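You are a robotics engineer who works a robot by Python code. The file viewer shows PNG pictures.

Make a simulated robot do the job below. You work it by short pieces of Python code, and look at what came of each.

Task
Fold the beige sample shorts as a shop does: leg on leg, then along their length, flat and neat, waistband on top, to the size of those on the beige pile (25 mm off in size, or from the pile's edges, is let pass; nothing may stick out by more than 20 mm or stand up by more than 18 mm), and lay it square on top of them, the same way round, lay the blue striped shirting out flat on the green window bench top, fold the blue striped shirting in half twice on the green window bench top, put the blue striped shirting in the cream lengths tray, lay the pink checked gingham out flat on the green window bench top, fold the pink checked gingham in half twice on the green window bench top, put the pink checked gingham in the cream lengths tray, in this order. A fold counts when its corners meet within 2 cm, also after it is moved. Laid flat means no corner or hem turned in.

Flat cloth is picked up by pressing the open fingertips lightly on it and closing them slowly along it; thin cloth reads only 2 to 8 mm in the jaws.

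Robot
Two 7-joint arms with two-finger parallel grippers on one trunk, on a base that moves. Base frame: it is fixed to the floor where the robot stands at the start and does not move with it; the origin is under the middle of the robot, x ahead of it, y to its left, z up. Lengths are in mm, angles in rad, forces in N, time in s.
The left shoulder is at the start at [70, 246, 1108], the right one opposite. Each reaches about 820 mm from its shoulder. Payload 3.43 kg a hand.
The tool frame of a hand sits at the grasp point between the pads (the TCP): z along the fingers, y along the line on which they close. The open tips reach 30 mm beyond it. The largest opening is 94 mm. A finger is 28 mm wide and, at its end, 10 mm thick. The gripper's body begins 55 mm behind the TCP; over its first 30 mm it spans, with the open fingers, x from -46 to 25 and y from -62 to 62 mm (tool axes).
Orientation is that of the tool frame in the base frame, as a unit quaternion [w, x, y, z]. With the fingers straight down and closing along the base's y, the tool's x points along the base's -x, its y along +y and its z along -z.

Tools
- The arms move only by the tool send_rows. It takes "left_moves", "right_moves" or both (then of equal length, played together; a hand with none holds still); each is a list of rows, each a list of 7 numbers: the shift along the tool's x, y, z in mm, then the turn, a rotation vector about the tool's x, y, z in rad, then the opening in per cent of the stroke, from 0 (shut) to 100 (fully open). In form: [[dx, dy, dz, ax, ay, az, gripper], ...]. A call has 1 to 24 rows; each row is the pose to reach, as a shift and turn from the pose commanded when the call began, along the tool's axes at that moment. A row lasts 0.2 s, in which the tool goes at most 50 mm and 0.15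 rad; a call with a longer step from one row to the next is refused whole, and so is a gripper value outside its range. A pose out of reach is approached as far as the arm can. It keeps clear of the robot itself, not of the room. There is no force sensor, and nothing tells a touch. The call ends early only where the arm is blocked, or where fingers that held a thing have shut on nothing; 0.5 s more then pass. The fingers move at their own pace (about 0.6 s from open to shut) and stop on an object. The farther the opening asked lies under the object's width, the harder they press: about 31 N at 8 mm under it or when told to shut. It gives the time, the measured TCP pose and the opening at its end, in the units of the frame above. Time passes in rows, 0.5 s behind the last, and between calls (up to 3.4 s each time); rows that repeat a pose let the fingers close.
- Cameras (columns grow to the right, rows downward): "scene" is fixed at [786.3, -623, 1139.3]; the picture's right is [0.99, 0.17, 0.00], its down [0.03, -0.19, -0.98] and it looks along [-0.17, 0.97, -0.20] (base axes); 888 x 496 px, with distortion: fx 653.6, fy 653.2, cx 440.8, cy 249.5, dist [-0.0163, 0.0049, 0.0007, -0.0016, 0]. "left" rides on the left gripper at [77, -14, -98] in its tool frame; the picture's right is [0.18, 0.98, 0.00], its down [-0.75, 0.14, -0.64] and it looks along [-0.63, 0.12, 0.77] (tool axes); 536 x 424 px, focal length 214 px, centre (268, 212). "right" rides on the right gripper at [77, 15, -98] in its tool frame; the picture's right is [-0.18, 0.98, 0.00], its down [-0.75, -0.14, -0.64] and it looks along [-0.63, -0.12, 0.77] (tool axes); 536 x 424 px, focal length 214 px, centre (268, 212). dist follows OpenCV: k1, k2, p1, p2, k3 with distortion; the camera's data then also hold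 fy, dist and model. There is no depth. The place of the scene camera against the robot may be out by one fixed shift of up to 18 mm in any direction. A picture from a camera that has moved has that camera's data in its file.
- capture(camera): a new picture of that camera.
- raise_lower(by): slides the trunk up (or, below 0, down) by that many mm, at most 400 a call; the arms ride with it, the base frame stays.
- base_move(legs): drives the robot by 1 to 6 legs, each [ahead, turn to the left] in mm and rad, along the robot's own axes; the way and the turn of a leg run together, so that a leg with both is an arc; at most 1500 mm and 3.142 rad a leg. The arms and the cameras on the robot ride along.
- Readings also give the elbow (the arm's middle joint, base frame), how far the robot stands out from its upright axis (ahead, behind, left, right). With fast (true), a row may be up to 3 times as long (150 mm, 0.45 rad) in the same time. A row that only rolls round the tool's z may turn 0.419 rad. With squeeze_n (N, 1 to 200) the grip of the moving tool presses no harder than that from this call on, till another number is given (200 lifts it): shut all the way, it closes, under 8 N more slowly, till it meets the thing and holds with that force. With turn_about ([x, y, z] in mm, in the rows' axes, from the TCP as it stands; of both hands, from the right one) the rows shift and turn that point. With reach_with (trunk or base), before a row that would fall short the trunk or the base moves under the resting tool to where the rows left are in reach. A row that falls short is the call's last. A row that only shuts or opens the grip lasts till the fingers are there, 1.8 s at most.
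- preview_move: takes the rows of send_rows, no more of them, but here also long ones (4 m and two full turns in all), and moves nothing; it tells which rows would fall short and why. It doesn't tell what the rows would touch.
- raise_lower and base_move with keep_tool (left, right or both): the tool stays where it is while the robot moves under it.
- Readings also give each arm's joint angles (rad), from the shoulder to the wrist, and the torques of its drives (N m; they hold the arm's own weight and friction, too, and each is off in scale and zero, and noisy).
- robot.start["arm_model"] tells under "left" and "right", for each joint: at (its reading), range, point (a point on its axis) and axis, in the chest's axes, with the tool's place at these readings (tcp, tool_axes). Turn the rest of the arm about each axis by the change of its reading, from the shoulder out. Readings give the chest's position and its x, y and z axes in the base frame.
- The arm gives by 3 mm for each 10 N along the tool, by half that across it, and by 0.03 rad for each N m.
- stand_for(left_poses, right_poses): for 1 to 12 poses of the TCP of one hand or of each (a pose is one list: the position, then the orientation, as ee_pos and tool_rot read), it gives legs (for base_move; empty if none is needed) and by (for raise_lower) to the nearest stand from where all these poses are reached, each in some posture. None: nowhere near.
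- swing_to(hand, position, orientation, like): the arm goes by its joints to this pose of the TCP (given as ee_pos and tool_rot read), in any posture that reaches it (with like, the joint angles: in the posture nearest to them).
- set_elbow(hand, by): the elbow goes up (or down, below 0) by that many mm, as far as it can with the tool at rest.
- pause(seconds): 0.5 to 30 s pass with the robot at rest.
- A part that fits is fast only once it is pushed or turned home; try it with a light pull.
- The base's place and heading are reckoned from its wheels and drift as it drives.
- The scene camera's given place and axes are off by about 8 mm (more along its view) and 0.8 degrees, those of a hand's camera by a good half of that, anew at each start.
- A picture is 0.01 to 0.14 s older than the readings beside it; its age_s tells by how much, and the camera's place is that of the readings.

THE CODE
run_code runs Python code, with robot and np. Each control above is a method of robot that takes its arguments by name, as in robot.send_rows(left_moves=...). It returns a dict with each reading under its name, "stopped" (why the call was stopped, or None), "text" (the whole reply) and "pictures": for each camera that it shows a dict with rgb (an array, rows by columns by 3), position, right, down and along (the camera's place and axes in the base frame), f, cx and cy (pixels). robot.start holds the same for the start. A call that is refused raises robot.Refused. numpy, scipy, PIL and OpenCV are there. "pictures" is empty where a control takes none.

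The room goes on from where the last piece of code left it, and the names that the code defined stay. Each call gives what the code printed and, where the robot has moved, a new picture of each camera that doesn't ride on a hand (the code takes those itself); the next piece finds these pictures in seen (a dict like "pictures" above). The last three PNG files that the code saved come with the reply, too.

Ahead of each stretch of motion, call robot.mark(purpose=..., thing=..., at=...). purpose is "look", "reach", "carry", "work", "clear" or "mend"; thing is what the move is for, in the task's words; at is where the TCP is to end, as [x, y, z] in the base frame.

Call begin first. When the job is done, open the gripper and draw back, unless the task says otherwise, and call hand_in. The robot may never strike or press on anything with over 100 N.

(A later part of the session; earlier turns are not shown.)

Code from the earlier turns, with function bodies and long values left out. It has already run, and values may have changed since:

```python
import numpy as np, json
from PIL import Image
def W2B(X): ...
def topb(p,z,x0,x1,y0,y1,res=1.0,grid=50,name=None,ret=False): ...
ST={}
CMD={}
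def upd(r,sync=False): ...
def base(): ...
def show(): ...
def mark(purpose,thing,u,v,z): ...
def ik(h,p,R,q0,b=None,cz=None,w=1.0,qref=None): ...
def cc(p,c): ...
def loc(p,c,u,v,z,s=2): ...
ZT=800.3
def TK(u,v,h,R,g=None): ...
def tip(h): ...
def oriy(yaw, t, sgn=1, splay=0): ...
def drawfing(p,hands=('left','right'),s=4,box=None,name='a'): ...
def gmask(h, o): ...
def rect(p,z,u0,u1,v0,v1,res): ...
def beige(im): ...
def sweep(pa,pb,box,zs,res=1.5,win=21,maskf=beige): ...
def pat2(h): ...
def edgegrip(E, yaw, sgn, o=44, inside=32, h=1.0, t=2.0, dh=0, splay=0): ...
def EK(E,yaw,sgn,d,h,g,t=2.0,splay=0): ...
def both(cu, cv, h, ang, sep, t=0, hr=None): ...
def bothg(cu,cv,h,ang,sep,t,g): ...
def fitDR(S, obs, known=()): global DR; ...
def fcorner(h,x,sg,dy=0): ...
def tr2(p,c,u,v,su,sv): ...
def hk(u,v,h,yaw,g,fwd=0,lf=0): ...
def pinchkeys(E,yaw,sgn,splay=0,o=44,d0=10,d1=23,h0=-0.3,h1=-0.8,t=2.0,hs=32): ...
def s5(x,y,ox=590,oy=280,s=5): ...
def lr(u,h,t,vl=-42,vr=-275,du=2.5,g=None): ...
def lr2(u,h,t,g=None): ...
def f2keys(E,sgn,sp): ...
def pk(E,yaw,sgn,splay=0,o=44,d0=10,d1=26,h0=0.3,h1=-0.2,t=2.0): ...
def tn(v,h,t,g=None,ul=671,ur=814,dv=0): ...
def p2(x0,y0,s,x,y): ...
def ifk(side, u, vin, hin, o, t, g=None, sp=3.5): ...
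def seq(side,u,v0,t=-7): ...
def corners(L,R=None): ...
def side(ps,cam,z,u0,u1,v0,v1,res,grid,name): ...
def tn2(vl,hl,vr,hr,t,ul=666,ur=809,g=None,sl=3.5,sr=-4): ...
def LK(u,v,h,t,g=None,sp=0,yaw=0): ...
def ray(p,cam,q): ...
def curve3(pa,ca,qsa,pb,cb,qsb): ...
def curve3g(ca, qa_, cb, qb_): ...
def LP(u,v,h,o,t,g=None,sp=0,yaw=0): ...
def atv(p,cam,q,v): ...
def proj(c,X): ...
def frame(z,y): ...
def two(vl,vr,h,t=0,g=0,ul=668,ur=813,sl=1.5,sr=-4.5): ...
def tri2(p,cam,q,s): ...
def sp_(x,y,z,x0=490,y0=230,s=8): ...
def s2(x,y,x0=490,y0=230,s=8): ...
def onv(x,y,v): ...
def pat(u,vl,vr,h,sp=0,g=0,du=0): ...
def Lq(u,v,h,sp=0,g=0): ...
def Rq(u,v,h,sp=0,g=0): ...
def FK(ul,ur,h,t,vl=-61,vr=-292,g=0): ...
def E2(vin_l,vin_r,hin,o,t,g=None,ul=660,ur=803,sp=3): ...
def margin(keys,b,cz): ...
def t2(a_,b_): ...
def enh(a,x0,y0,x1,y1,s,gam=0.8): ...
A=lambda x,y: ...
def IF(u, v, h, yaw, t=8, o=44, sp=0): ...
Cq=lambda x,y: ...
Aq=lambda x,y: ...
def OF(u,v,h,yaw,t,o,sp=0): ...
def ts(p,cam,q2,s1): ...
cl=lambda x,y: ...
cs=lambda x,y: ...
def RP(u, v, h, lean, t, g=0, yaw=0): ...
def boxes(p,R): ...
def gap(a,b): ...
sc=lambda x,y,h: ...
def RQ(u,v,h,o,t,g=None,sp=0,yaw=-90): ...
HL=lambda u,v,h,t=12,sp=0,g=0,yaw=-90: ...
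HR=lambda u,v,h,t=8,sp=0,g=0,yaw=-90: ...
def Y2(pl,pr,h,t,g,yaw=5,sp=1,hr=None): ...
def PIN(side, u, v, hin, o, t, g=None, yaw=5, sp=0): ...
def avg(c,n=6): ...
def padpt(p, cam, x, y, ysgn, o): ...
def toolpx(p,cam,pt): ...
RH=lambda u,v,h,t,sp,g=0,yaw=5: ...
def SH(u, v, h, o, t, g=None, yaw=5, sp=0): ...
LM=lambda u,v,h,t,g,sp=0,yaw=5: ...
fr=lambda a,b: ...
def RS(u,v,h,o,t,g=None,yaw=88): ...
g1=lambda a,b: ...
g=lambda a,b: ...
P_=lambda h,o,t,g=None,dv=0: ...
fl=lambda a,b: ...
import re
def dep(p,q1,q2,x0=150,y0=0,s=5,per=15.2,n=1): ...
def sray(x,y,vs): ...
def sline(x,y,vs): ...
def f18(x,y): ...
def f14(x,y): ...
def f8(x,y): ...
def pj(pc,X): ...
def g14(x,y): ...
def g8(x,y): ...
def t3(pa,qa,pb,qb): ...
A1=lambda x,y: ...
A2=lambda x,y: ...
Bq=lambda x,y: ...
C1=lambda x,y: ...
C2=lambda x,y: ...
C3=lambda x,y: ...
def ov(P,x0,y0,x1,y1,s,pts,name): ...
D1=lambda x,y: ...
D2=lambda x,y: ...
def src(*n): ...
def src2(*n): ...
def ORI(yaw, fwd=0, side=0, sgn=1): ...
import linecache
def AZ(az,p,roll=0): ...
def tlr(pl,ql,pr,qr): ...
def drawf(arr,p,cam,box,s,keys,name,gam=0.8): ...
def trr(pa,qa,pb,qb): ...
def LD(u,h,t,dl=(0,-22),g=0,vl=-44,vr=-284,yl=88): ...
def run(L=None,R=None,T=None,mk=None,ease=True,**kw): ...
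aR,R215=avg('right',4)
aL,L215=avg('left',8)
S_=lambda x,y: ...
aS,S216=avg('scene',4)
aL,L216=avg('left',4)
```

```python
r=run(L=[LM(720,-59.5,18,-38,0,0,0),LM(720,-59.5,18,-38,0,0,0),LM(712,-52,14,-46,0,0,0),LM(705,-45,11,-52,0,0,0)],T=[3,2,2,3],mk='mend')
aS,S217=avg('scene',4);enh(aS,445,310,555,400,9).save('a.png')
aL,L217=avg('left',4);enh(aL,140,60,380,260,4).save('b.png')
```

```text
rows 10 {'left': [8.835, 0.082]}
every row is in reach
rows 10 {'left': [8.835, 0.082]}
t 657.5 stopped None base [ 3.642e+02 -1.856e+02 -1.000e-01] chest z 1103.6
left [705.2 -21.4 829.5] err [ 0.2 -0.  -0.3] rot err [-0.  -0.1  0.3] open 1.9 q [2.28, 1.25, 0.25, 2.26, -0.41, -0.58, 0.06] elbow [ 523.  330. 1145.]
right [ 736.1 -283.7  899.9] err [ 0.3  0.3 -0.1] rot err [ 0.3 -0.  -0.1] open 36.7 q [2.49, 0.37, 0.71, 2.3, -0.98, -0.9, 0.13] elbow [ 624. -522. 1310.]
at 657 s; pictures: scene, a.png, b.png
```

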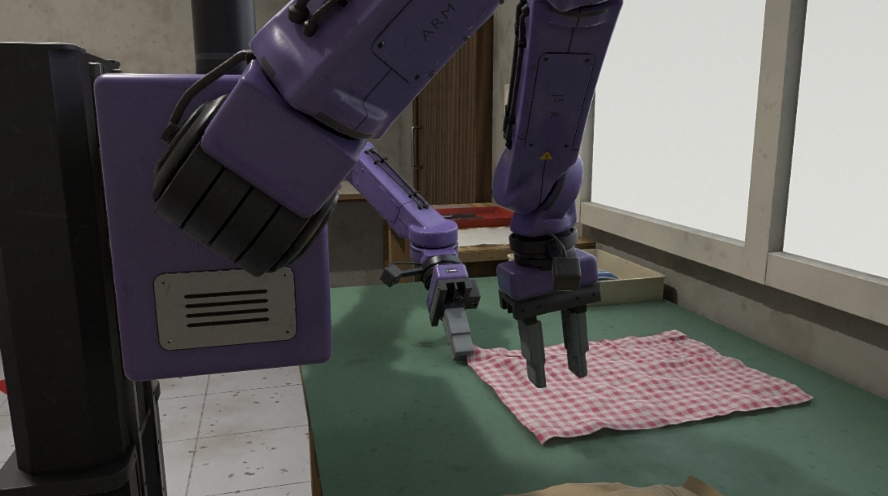

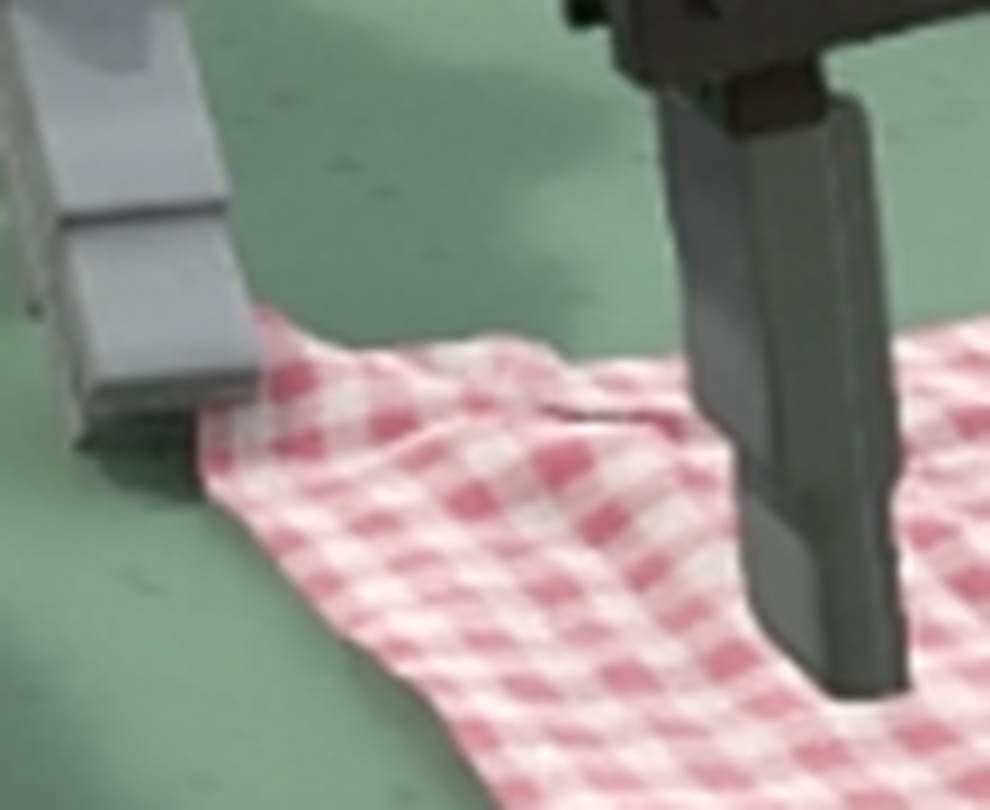

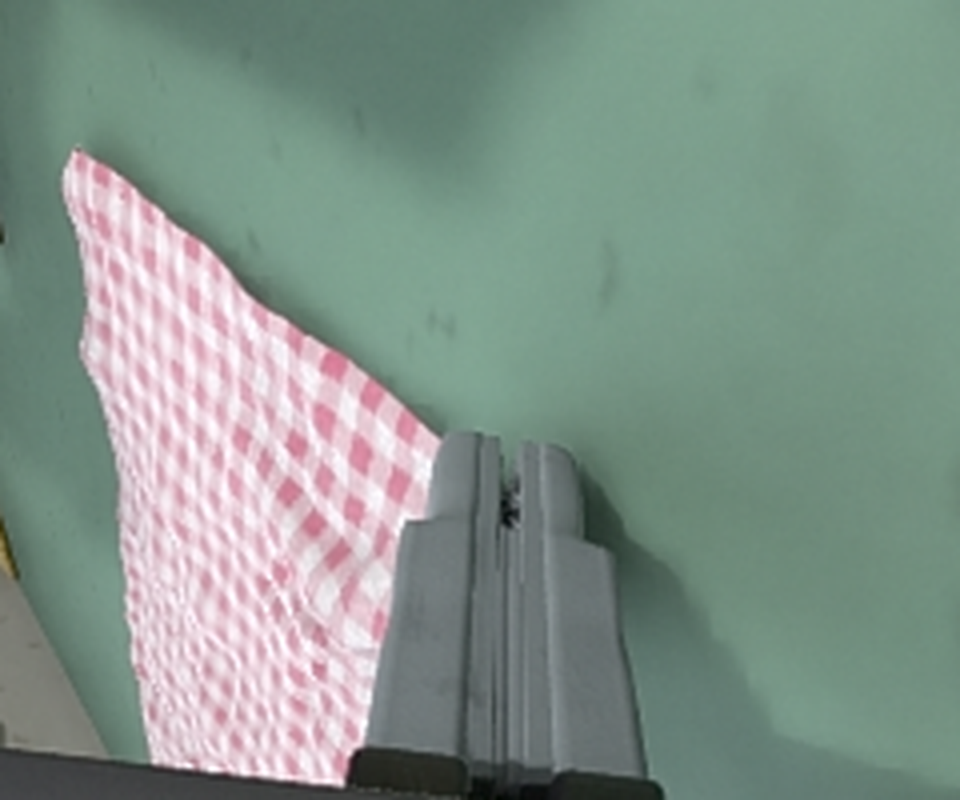

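```python
ks=[SH(705,-45,10.5,18,52,None,0,0),SH(703,-22,13,20,50,None,0,0),LM(712,-15,50,-32,14,0,0)]
r=run(L=ks,T=[3,2,3],mk='clear')
r=robot.pause(seconds=1.5);upd(r)
aS,S218=avg('scene',4);enh(aS,445,310,555,400,9).save('a.png')
aL,L218=avg('left',4);enh(aL,140,60,380,260,4).save('b.png')
```

```text
rows 8 {'left': [15.994, 0.136]}
every row is in reach
rows 8 {'left': [15.994, 0.136]}
t 659.6 stopped None base [ 3.642e+02 -1.856e+02 -1.000e-01] chest z 1103.7
left [712.6   0.9 875.6] err [ 0.6 -0.  -0.1] rot err [ 0.1  0.  -0.1] open 13.5 q [2.71, 0.89, 0.06, 2.38, -0.51, -0.57, 0.45] elbow [ 535.  282. 1258.]
right [ 736.2 -283.7  899.9] err [ 0.4  0.3 -0.1] rot err [ 0.3 -0.  -0.1] open 36.7 q [2.49, 0.37, 0.71, 2.3, -0.98, -0.9, 0.13] elbow [ 624. -522. 1310.]
at 661 s; pictures: scene, a.png, b.png
```

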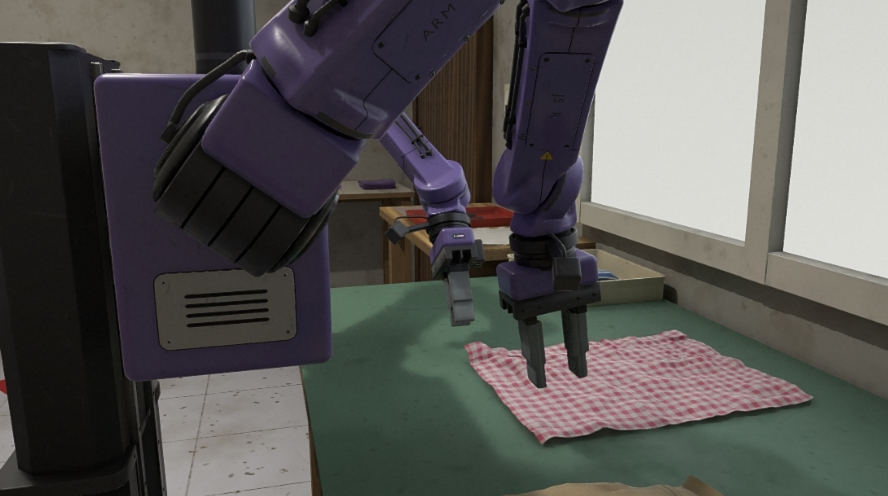

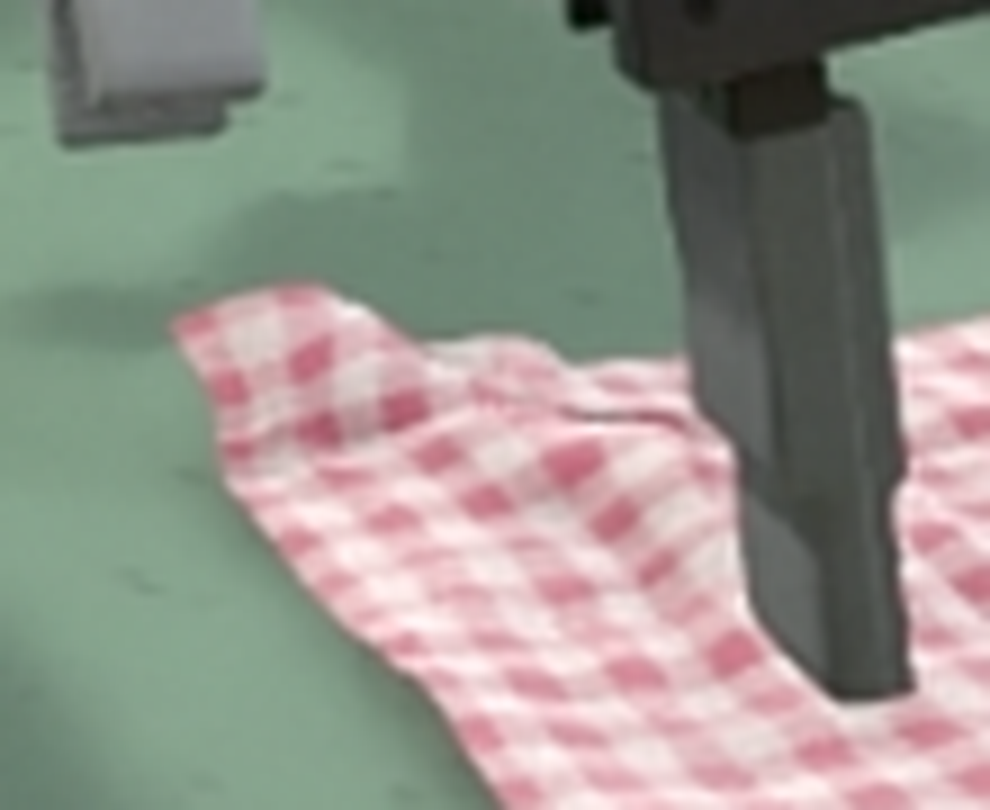

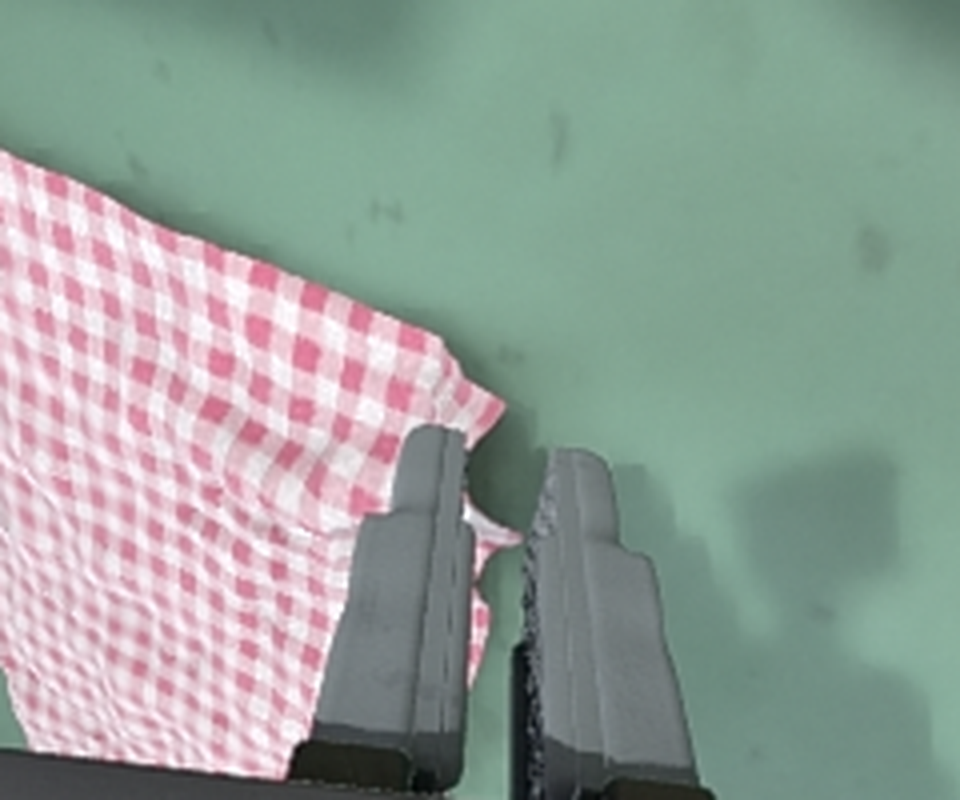

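```python
def segd(a,b,c,d):
    t=np.linspace(0,1,25)[:,None];A=a+(b-a)*t;B=c+(d-c)*t;return np.linalg.norm(A[:,None]-B[None],axis=2).min()
def LT(u,v,h,t,sp,g=0,yaw=-2): return TK(u,v,h,oriy(yaw,t,-1,-sp),g)     # left hand far, camera to the window
def RN(u,v,h,t,g,sp=0,yaw=-2): return TK(u,v,h,oriy(yaw,t,1,sp),g)        # right hand near, camera to the robot
keys=[(LT(880,-285,2,3,0),RN(800,-300,30,40,40,5)),(LT(880,-280,28,-5,10),RN(805,-280,18,45,44,5)),(LT(880,-280,28,-5,10),RN(730,-280,10,41,0)),(LT(880,-165,112,-8,1),RN(728,-165,112,-8,0,1)),(LT(880,-48,22,-26,1),RN(725,-48,22,-26,0,1))]
fk1=[(EK((1078,-44),90,-1,7,0,44),EK((1080,-276),90,1,7,0,44)),FK(905,905,163,2,-44,-278),FK(725,735,10,-3,-44,-280)]
for b in[(402,-186,0),(402,-186,-5),(402,-186,5),(402,-150,-5),(415,-120,-5)]:
    print(b,'fold1',margin(fk1,b,1104))
    ql=[2.3,0.3,0.9,1.6,-0.6,-1.3,-2.2];qr=ST['right_joint angles'];out=[]
    for kl,kr in keys:
        ql,e1,el=ik('left',kl[0],kl[1],ql,b,1104);qr,e2,er=ik('right',kr[0],kr[1],qr,b,1104)
        wl=kl[0]-190*kl[1][:,2];wr=kr[0]-190*kr[1][:,2]
        out.append((round(e1),round(e2),round(min(segd(el,wl,er,wr),segd(el,wl,wr,kr[0]),segd(er,wr,wl,kl[0]))),gap(kl,kr),round(ql[6],2),round(qr[6],2)))
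    print('   ',out)
```

```text
(402, -186, 0) fold1 [([0, 0, 0], [0.37, 0.42, 0.15]), ([6, 0, 0], [0.16, 0.76, 0.25])]
    [(0, 0, 157, 15, np.float64(-1.71), np.float64(0.51)), (0, 0, 205, 27, np.float64(-1.84), np.float64(0.41)), (0, 0, 235, 85, np.float64(-1.84), np.float64(0.45)), (0, 0, 136, 59, np.float64(-1.86), np.float64(1.46)), (0, 11, 126, 62, np.float64(-2.34), np.float64(2.85))]
(402, -186, -5) fold1 [([0, 0, 0], [0.57, 0.35, 0.07]), ([25, 0, 0], [0.15, 0.71, 0.33])]
    [(0, 0, 157, 15, np.float64(-1.68), np.float64(0.5)), (0, 0, 205, 27, np.float64(-1.82), np.float64(0.41)), (0, 0, 235, 85, np.float64(-1.82), np.float64(0.46)), (0, 0, 139, 59, np.float64(-1.84), np.float64(1.45)), (0, 34, 129, 62, np.float64(-2.31), np.float64(2.77))]
(402, -186, 5) fold1 [([14, 0, 0], [0.16, 0.5, 0.23]), ([0, 0, 0], [0.51, 0.65, 0.17])]
    [(0, 0, 157, 15, np.float64(-1.71), np.float64(0.49)), (0, 0, 205, 27, np.float64(-1.83), np.float64(0.4)), (0, 0, 235, 85, np.float64(-1.83), np.float64(0.42)), (0, 0, 134, 59, np.float64(-1.83), np.float64(1.46)), (0, 0, 121, 62, np.float64(-2.3), np.float64(2.45))]
(402, -150, -5) fold1 [([0, 0, 0], [0.48, 0.39, 0.12]), ([18, 0, 0], [0.16, 0.76, 0.28])]
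    [(0, 0, 157, 15, np.float64(-1.66), np.float64(0.44)), (0, 0, 205, 27, np.float64(-1.79), np.float64(0.34)), (0, 0, 235, 85, np.float64(-1.79), np.float64(0.41)), (0, 0, 142, 59, np.float64(-1.79), np.float64(1.41)), (0, 3, 136, 62, np.float64(-2.24), np.float64(2.87))]
(415, -120, -5) fold1 [([0, 0, 0], [0.45, 0.4, 0.14]), ([3, 0, 0], [0.16, 0.76, 0.2])]
    [(0, 0, 157, 15, np.float64(-1.62), np.float64(0.41)), (0, 0, 205, 27, np.float64(-1.75), np.float64(0.29)), (0, 0, 235, 85, np.float64(-1.75), np.float64(0.36)), (0, 0, 145, 59, np.float64(-1.74), np.float64(1.37)), (0, 0, 143, 62, np.float64(-2.15), np.float64(2.36))]
at 661 s; pictures: none, as the robot has not moved
```

```python
b0=base();tg=np.array([410,-127.]);d=tg-b0[:2];br=np.arctan2(d[1],d[0])
legs=[[0,float(br-np.radians(b0[2]))],[float(np.linalg.norm(d)),0],[0,float(np.radians(-1.5)-br)]];print(legs)
gL,gR=CMD['left'][2],CMD['right'][2]
mark('reach','pink checked gingham',765,50,ZT+75)
r=robot.base_move(legs=legs);upd(r,True);CMD['left'][2]=gL;CMD['right'][2]=gR;print(r['stopped']);show()
aS,S219=avg('scene',4)
aL,L219=avg('left',4);enh(aL,0,0,536,424,2).save('b.png')
aR,R219=avg('right',4);enh(aR,0,0,536,424,2).save('c.png')
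```

```text
[[0, 0.9083097941817427], [74.37512422060233, 0], [0, -0.9327567308490441]]
None
t 667.1 stopped None base [ 409.3 -130.8   -1.4] chest z 1103.7
left [763.   49.  875.1] err [0. 0. 0.] rot err [0. 0. 0.] open 13.5 q [2.71, 0.9, 0.06, 2.38, -0.51, -0.57, 0.44] elbow [ 595.  336. 1257.]
right [ 777.5 -236.3  899.9] err [0. 0. 0.] rot err [0. 0. 0.] open 36.7 q [2.49, 0.36, 0.71, 2.29, -0.97, -0.91, 0.13] elbow [ 657. -468. 1311.]
at 667 s; pictures: scene, b.png, c.png
```

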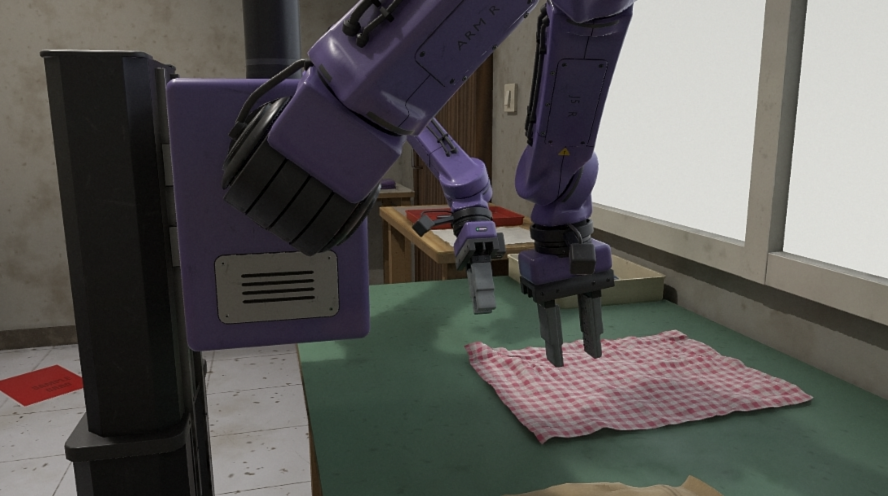

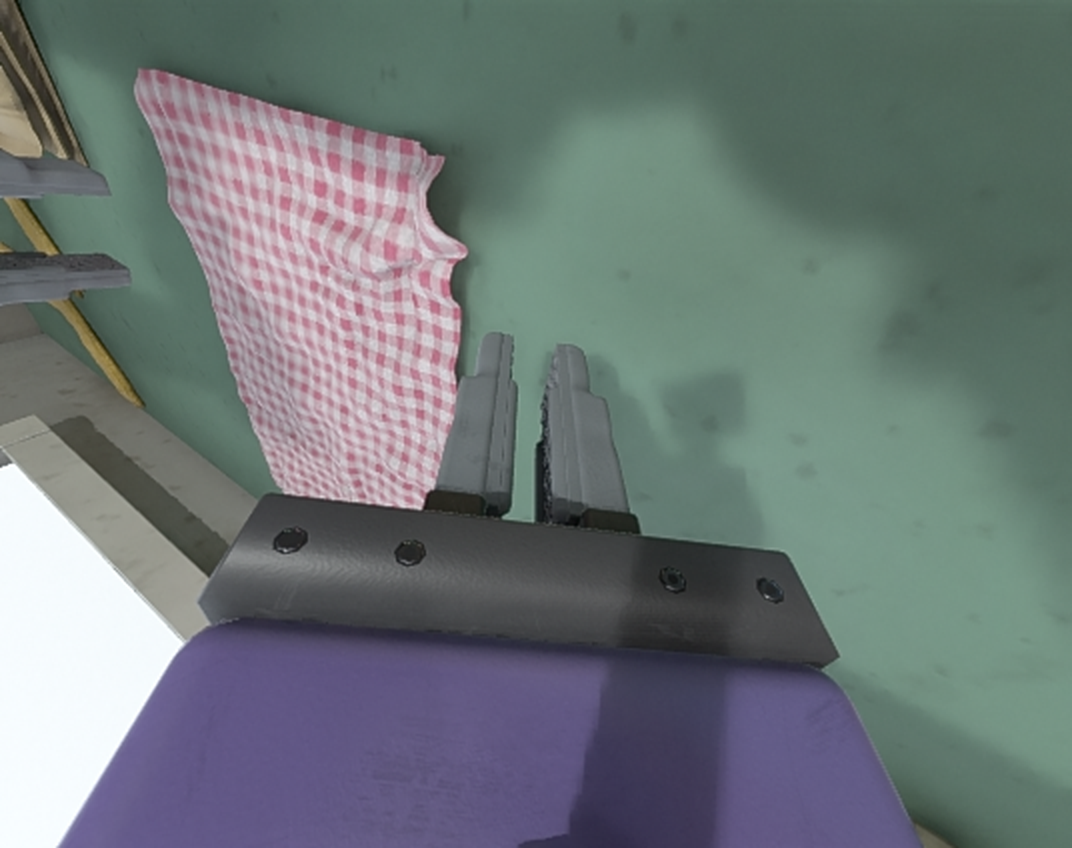

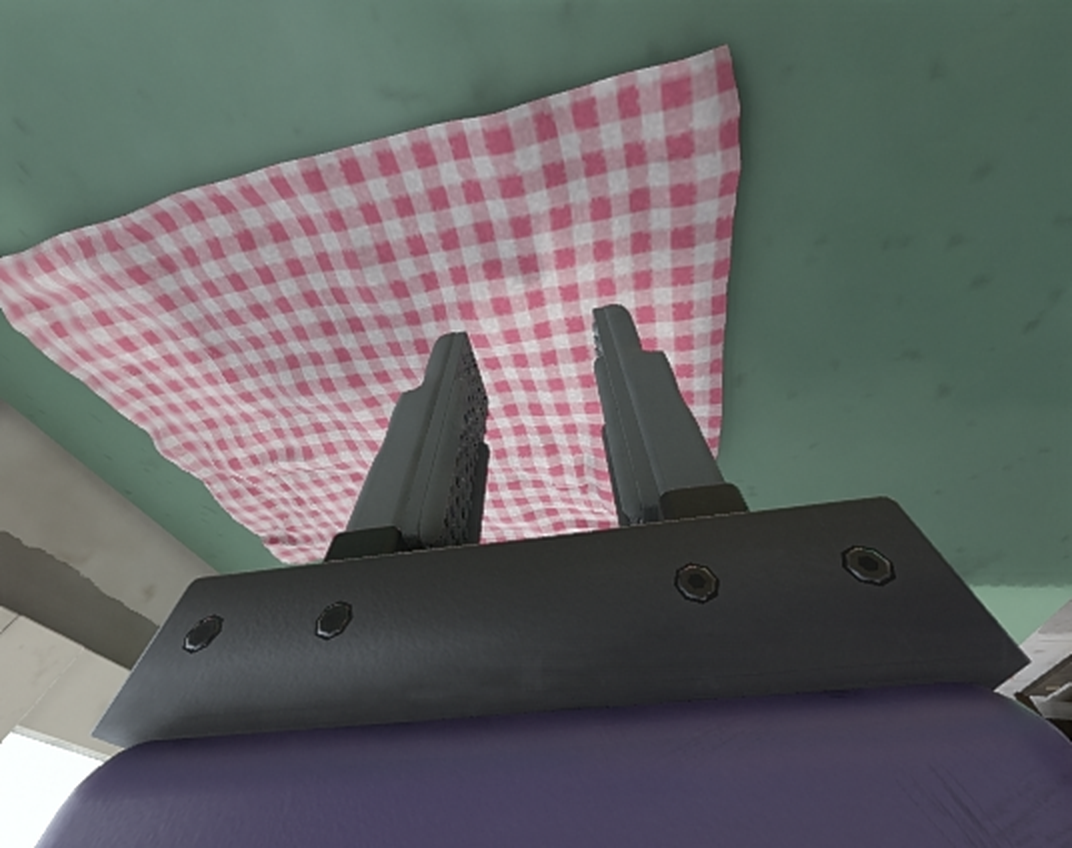

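```python
print('NR',loc(R219,'right',727,45,ZT+2),loc(L219,'left',143,70,ZT+2),ts(R219,'right',(727,45),(544.3,443.5)))
print('NL',ts(L219,'left',(444,157),(445+170/9,310+325/9)),'arch',ts(L219,'left',(427,200),(445+315/9,310+286/9)),'foot',loc(L219,'left',467,253,ZT+2))
topb(cc(R219,'right'),ZT+2,680,1110,-330,0,res=0.5,grid=50,name='a')
Lk=[TK(880,5,85,ORI(-45,2,-14),30),EK((1077,-44),90,-1,6,48,44)]
Rk=[TK(905,-258,78,ORI(90,4,0),40),EK((1078,-274),90,1,6,48,44)]
r=run(L=Lk,R=Rk,T=[7,7],mk='reach')
aS,S220=avg('scene',4)
aL,L220=avg('left',4);enh(aL,0,0,536,424,2).save('b.png')
aR,R220=avg('right',4);enh(aR,0,0,536,424,2).save('c.png')
```

```text
NR [ 716.8 -297.5  802.3] [ 714.6 -296.3  802.3] (array([ 718.9, -298.5,    3.2]), [2.1, 2.1])
NL (array([708.2, -32.7,  22.8]), [0.4, 0.4]) arch (array([727.4, -38.5,  27.9]), [3.4, 3.4]) foot [748.9 -36.  802.3]
rows 14 {'left': [35.417, 0.139], 'right': [29.817, 0.018]}
every row is in reach
rows 14 {'left': [35.417, 0.139], 'right': [29.817, 0.018]}
t 670.4 stopped None base [ 409.3 -130.8   -1.4] chest z 1103.7
left [1071.2  -44.3  878.4] err [-0.8 -0.3  0.1] rot err [-0.3  0.1 -0.1] open 43.5 q [1.74, 0.0, 0.82, 0.6, -0.33, -1.61, -0.63] elbow [ 775.   85. 1132.]
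right [1072.9 -273.8  878.3] err [-0.2  0.2  0. ] rot err [0.3 0.3 0. ] open 42.9 q [1.7, 0.03, 0.87, 0.55, -0.37, -1.66, -0.71] elbow [ 763. -372. 1124.]
at 670 s; pictures: scene, a.png, b.png, c.png
```

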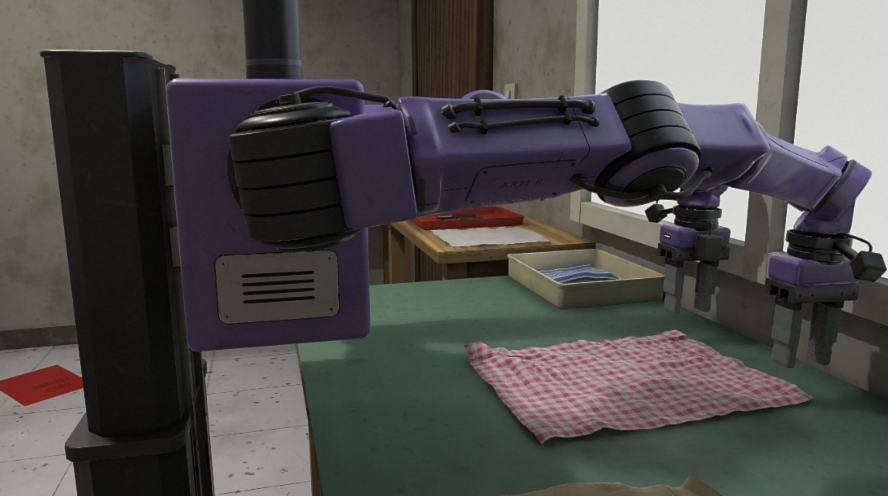

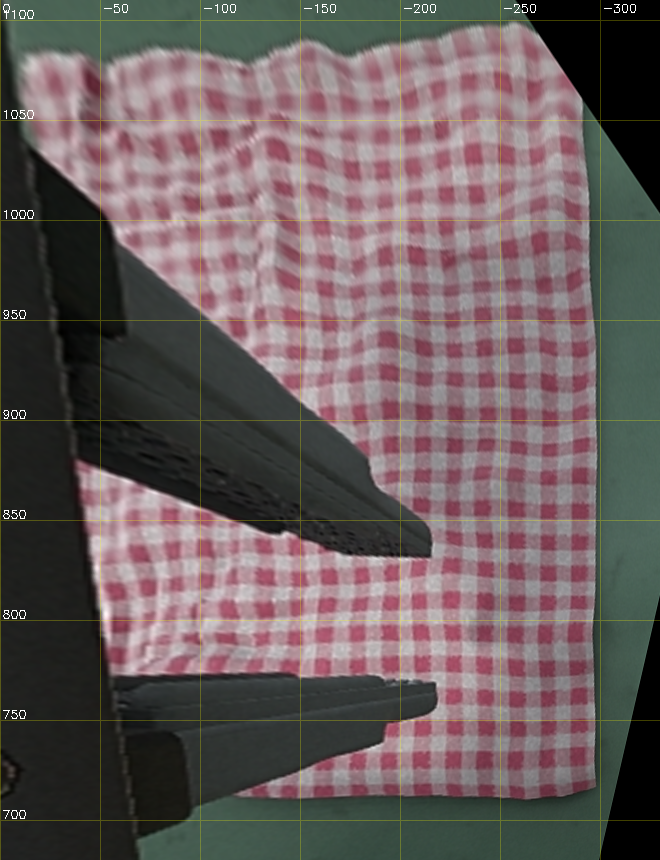

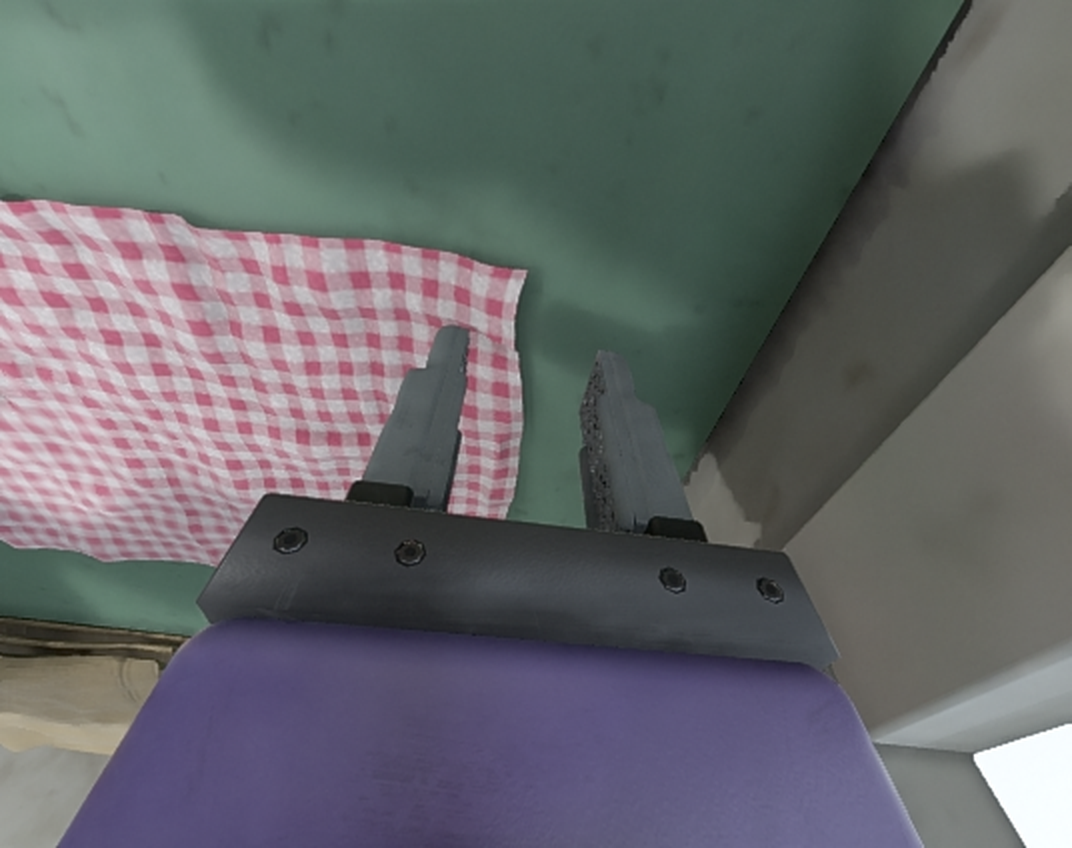

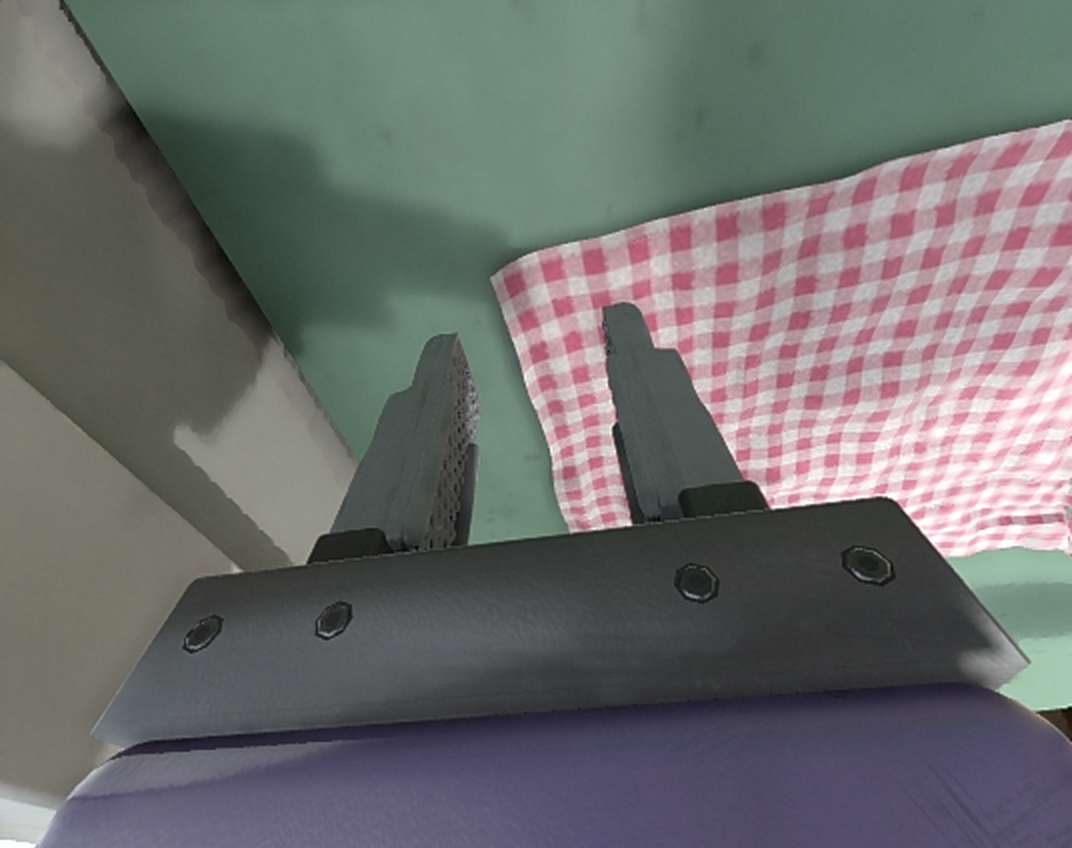

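```python
enh(aS,640,315,830,420,6).save('a.png')
print('FL',[loc(L220,'left',527,270,ZT+h) for h in(2,8,14)],'hem',[loc(L220,'left',x,y,ZT+3) for x,y in((515,315),(518,352),(523,410))])
print('FR',[loc(R220,'right',491,276,ZT+h) for h in(2,8,14)],'hem',[loc(R220,'right',x,y,ZT+3) for x,y in((507,325),(525,385),(548,440))])
enh(aL,200,105,300,225,8).save('b.png');enh(aR,230,105,330,225,8).save('c.png')
```

```text
FL [array([1063.8,  -26. ,  802.3]), array([1063.7,  -23.8,  808.3]), array([1063.7,  -21.6,  814.3])] hem [array([1061.9,  -46.4,  803.3]), array([1066.1,  -64.6,  803.3]), array([1074. ,  -98.3,  803.3])]
FR [array([1085.3, -284.6,  802.3]), array([1084.5, -286.8,  808.3]), array([1083.8, -288.9,  814.3])] hem [array([1083.8, -264. ,  803.3]), array([1082.4, -233.3,  803.3]), array([1077.6, -197.8,  803.3])]
at 670 s; pictures: a.png, b.png, c.png
```

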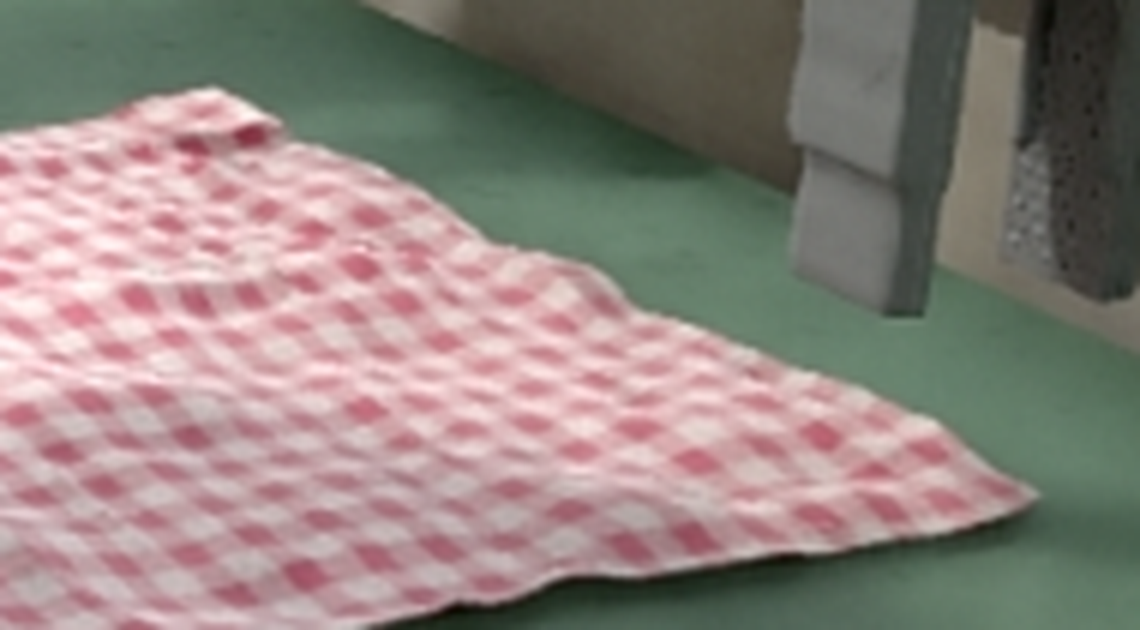

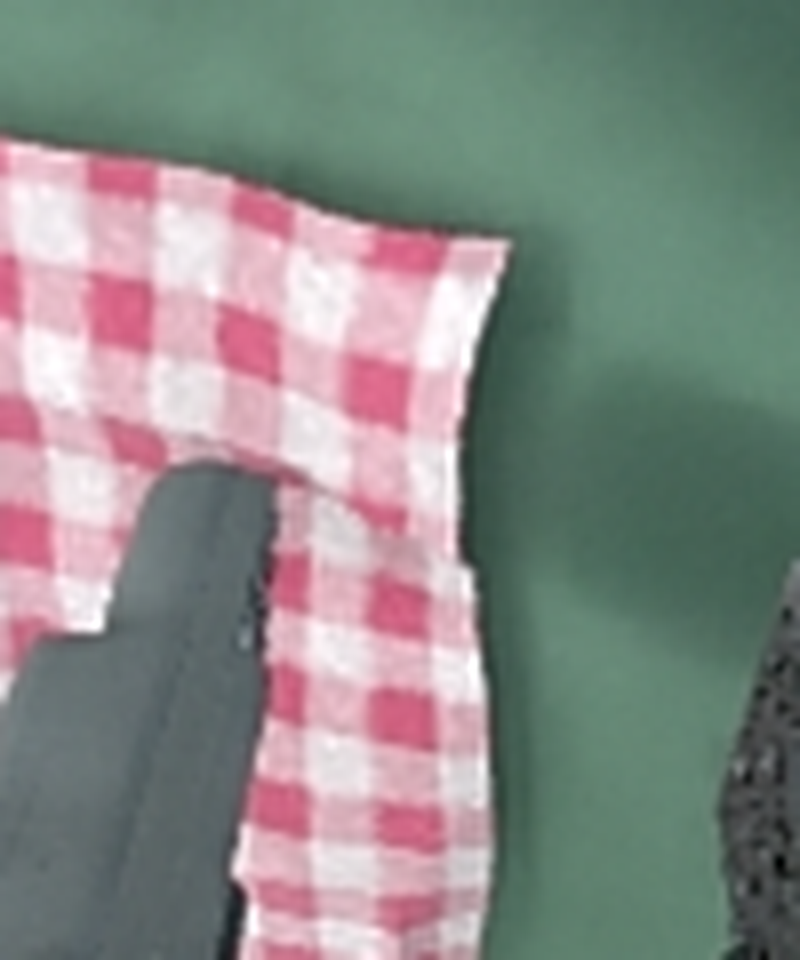

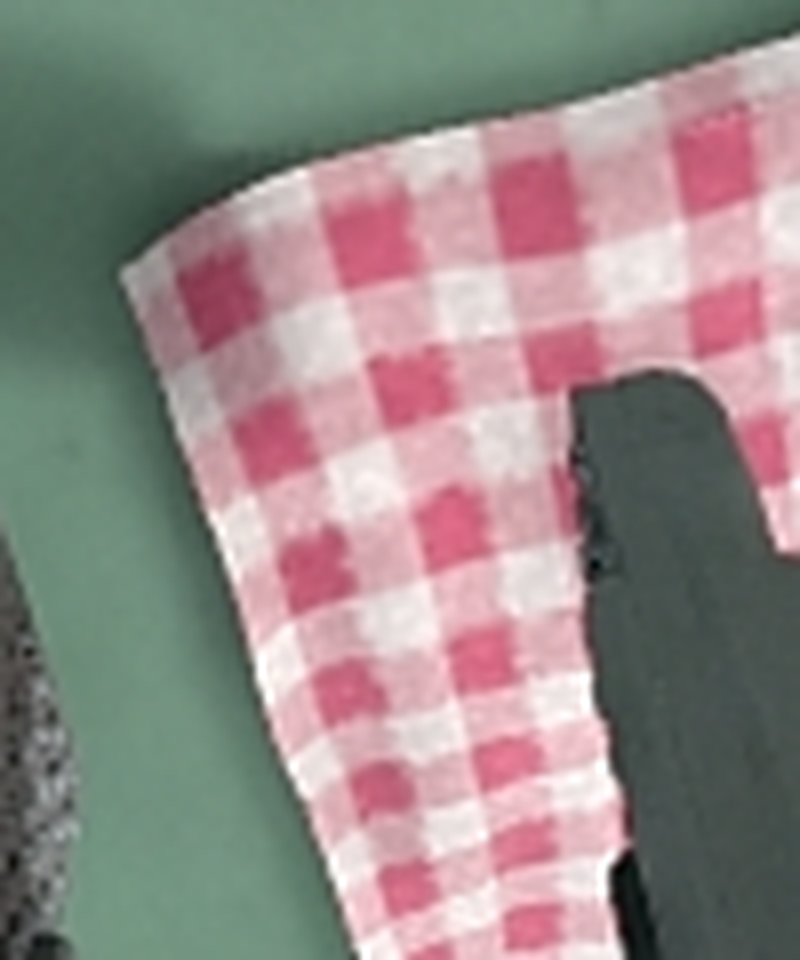

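```python
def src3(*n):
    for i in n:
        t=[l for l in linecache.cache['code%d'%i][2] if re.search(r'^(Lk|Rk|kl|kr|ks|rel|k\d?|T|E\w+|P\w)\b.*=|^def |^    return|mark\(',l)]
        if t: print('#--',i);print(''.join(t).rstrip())
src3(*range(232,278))
```

```text
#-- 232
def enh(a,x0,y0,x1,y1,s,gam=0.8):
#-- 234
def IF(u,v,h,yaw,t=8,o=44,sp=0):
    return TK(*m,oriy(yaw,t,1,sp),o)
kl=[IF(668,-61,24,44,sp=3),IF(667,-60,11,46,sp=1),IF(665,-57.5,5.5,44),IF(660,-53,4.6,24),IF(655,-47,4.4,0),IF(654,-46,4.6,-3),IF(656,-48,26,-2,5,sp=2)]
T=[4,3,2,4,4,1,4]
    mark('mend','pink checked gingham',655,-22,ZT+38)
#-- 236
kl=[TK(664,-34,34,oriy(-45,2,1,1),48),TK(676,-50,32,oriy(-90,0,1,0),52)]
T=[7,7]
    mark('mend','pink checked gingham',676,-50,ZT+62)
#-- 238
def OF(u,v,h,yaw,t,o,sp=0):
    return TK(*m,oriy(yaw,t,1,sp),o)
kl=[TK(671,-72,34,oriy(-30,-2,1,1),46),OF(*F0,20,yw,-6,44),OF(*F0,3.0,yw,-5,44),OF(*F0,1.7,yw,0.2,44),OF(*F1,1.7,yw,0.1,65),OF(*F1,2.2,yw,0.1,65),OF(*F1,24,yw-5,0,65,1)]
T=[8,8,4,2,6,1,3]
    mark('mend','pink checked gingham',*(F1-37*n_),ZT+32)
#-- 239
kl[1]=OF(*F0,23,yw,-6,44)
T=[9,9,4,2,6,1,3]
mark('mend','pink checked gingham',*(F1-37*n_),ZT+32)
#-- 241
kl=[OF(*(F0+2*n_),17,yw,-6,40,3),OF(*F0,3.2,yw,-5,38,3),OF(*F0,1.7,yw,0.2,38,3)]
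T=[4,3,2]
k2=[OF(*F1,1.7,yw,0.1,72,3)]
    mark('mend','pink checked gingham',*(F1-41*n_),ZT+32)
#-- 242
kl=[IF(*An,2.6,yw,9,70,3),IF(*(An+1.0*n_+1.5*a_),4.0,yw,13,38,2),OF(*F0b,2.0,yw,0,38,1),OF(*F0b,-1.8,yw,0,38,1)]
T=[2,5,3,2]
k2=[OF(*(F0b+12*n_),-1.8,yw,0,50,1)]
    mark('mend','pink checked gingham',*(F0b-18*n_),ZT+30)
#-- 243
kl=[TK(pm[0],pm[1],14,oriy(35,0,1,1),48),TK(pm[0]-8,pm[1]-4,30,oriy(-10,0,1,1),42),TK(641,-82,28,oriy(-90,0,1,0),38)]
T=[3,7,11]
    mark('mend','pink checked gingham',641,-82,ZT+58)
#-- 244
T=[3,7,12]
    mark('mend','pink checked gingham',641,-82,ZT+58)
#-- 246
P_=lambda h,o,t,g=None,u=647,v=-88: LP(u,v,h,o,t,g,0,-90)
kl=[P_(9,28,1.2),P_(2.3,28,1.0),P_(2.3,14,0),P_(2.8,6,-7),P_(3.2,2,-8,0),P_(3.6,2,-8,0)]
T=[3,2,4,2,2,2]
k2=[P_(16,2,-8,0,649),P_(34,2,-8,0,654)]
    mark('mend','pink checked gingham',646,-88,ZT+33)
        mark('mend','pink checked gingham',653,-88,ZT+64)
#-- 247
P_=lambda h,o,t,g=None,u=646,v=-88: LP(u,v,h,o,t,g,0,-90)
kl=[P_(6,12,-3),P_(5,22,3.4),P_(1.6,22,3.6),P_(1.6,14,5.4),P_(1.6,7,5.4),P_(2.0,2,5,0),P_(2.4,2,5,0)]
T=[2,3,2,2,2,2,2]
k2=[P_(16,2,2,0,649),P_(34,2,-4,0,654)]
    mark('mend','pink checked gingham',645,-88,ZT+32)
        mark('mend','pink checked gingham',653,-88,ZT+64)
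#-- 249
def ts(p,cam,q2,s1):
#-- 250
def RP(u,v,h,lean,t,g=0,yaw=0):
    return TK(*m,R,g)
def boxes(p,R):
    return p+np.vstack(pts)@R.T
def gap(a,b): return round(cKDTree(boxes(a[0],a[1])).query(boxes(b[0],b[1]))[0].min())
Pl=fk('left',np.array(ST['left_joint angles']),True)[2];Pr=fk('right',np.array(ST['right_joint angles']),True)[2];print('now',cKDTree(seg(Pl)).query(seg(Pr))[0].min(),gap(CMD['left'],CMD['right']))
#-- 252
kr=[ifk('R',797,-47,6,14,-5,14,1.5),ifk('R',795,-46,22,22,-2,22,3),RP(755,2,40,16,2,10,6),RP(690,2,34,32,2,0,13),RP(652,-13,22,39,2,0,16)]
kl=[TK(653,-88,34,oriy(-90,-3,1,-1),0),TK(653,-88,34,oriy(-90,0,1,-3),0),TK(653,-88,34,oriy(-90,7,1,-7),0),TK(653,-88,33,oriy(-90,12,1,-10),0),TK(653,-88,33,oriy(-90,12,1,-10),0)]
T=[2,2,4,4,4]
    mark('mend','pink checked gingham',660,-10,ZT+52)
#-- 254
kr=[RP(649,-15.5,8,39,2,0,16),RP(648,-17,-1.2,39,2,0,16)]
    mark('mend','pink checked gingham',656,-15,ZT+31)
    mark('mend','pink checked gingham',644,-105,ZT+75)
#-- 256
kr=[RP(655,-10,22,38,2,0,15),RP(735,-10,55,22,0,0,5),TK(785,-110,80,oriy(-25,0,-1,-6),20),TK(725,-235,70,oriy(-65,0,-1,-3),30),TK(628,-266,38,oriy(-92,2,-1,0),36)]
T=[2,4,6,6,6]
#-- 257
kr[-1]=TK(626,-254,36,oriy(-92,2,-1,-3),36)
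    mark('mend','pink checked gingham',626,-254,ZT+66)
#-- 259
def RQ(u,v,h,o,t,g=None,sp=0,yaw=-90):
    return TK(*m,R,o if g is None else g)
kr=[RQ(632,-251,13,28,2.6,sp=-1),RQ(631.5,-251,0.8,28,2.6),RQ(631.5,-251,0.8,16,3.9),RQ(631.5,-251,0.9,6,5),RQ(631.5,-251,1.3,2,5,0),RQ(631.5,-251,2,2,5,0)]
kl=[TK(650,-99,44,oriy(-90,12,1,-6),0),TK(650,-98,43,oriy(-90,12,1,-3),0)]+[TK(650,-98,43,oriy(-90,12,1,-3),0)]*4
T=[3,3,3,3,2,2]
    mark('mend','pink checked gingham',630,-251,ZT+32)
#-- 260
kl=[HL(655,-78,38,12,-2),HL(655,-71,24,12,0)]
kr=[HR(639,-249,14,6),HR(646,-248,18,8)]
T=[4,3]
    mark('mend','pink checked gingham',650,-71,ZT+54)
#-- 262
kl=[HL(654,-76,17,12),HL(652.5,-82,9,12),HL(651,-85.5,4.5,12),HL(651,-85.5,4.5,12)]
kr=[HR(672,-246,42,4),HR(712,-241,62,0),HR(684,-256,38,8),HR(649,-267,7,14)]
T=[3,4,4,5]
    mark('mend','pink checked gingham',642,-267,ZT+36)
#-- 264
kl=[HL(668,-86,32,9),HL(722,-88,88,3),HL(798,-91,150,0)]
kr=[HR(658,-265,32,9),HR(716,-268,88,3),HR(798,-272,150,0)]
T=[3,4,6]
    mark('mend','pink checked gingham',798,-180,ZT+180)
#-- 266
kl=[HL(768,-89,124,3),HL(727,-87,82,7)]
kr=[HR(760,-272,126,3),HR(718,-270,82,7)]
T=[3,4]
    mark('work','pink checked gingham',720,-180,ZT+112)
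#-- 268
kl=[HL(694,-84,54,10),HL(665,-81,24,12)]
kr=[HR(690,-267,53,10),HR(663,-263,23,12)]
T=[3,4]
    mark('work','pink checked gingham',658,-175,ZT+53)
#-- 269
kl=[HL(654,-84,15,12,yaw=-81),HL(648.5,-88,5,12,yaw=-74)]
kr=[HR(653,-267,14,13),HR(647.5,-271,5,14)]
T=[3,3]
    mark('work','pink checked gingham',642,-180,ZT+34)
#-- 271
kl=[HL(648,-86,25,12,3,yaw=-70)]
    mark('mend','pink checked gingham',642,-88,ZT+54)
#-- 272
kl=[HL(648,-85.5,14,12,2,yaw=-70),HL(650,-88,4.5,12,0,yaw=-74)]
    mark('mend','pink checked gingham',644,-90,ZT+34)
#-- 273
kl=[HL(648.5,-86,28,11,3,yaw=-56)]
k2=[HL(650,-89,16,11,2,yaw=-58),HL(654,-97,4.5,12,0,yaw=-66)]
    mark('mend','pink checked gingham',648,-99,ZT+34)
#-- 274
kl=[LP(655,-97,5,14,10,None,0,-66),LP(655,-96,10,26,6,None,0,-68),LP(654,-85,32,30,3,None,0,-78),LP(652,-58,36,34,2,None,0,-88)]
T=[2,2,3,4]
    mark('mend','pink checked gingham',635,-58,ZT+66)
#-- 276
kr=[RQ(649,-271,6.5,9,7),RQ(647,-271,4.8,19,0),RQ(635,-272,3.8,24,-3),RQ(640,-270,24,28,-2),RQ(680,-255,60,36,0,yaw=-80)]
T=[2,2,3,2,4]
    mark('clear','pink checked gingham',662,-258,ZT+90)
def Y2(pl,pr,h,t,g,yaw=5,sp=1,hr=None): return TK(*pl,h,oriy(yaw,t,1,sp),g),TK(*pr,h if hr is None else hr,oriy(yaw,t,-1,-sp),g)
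at 670 s; pictures: none, as the robot has not moved
```

```python
names=[n for n in['L110','L111','L112','L113','L114','L115','R110','R111','R112','R113','R114','R115','S111','S112','S113','S114','S115','S116'] if n in globals()];print(names)
def sheet(ns,box,s,name):
    ims=[enh(globals()[n]['rgb'].astype(float),*box,s) for n in ns if n in globals()]
    W=ims[0].width;H=ims[0].height;im=Image.new('RGB',(W*3,H*((len(ims)+2)//3)))
    for i,x in enumerate(ims): im.paste(x,(W*(i%3),H*(i//3)))
    im.save(name)
sheet(['L110','L111','L112','L113','L114','L115'],(190,80,330,220),4,'a.png')
sheet(['R110','R111','R112','R113','R114','R115'],(200,70,340,210),4,'b.png')
sheet(['S113','S114','S115'],(380,320,560,470),3,'c.png')
```

```text
['L110', 'L111', 'L112', 'L113', 'L114', 'L115', 'R110', 'R111', 'R112', 'R113', 'R114', 'R115', 'S111', 'S112', 'S113', 'S114', 'S115', 'S116']
at 670 s; pictures: a.png, b.png, c.png
```

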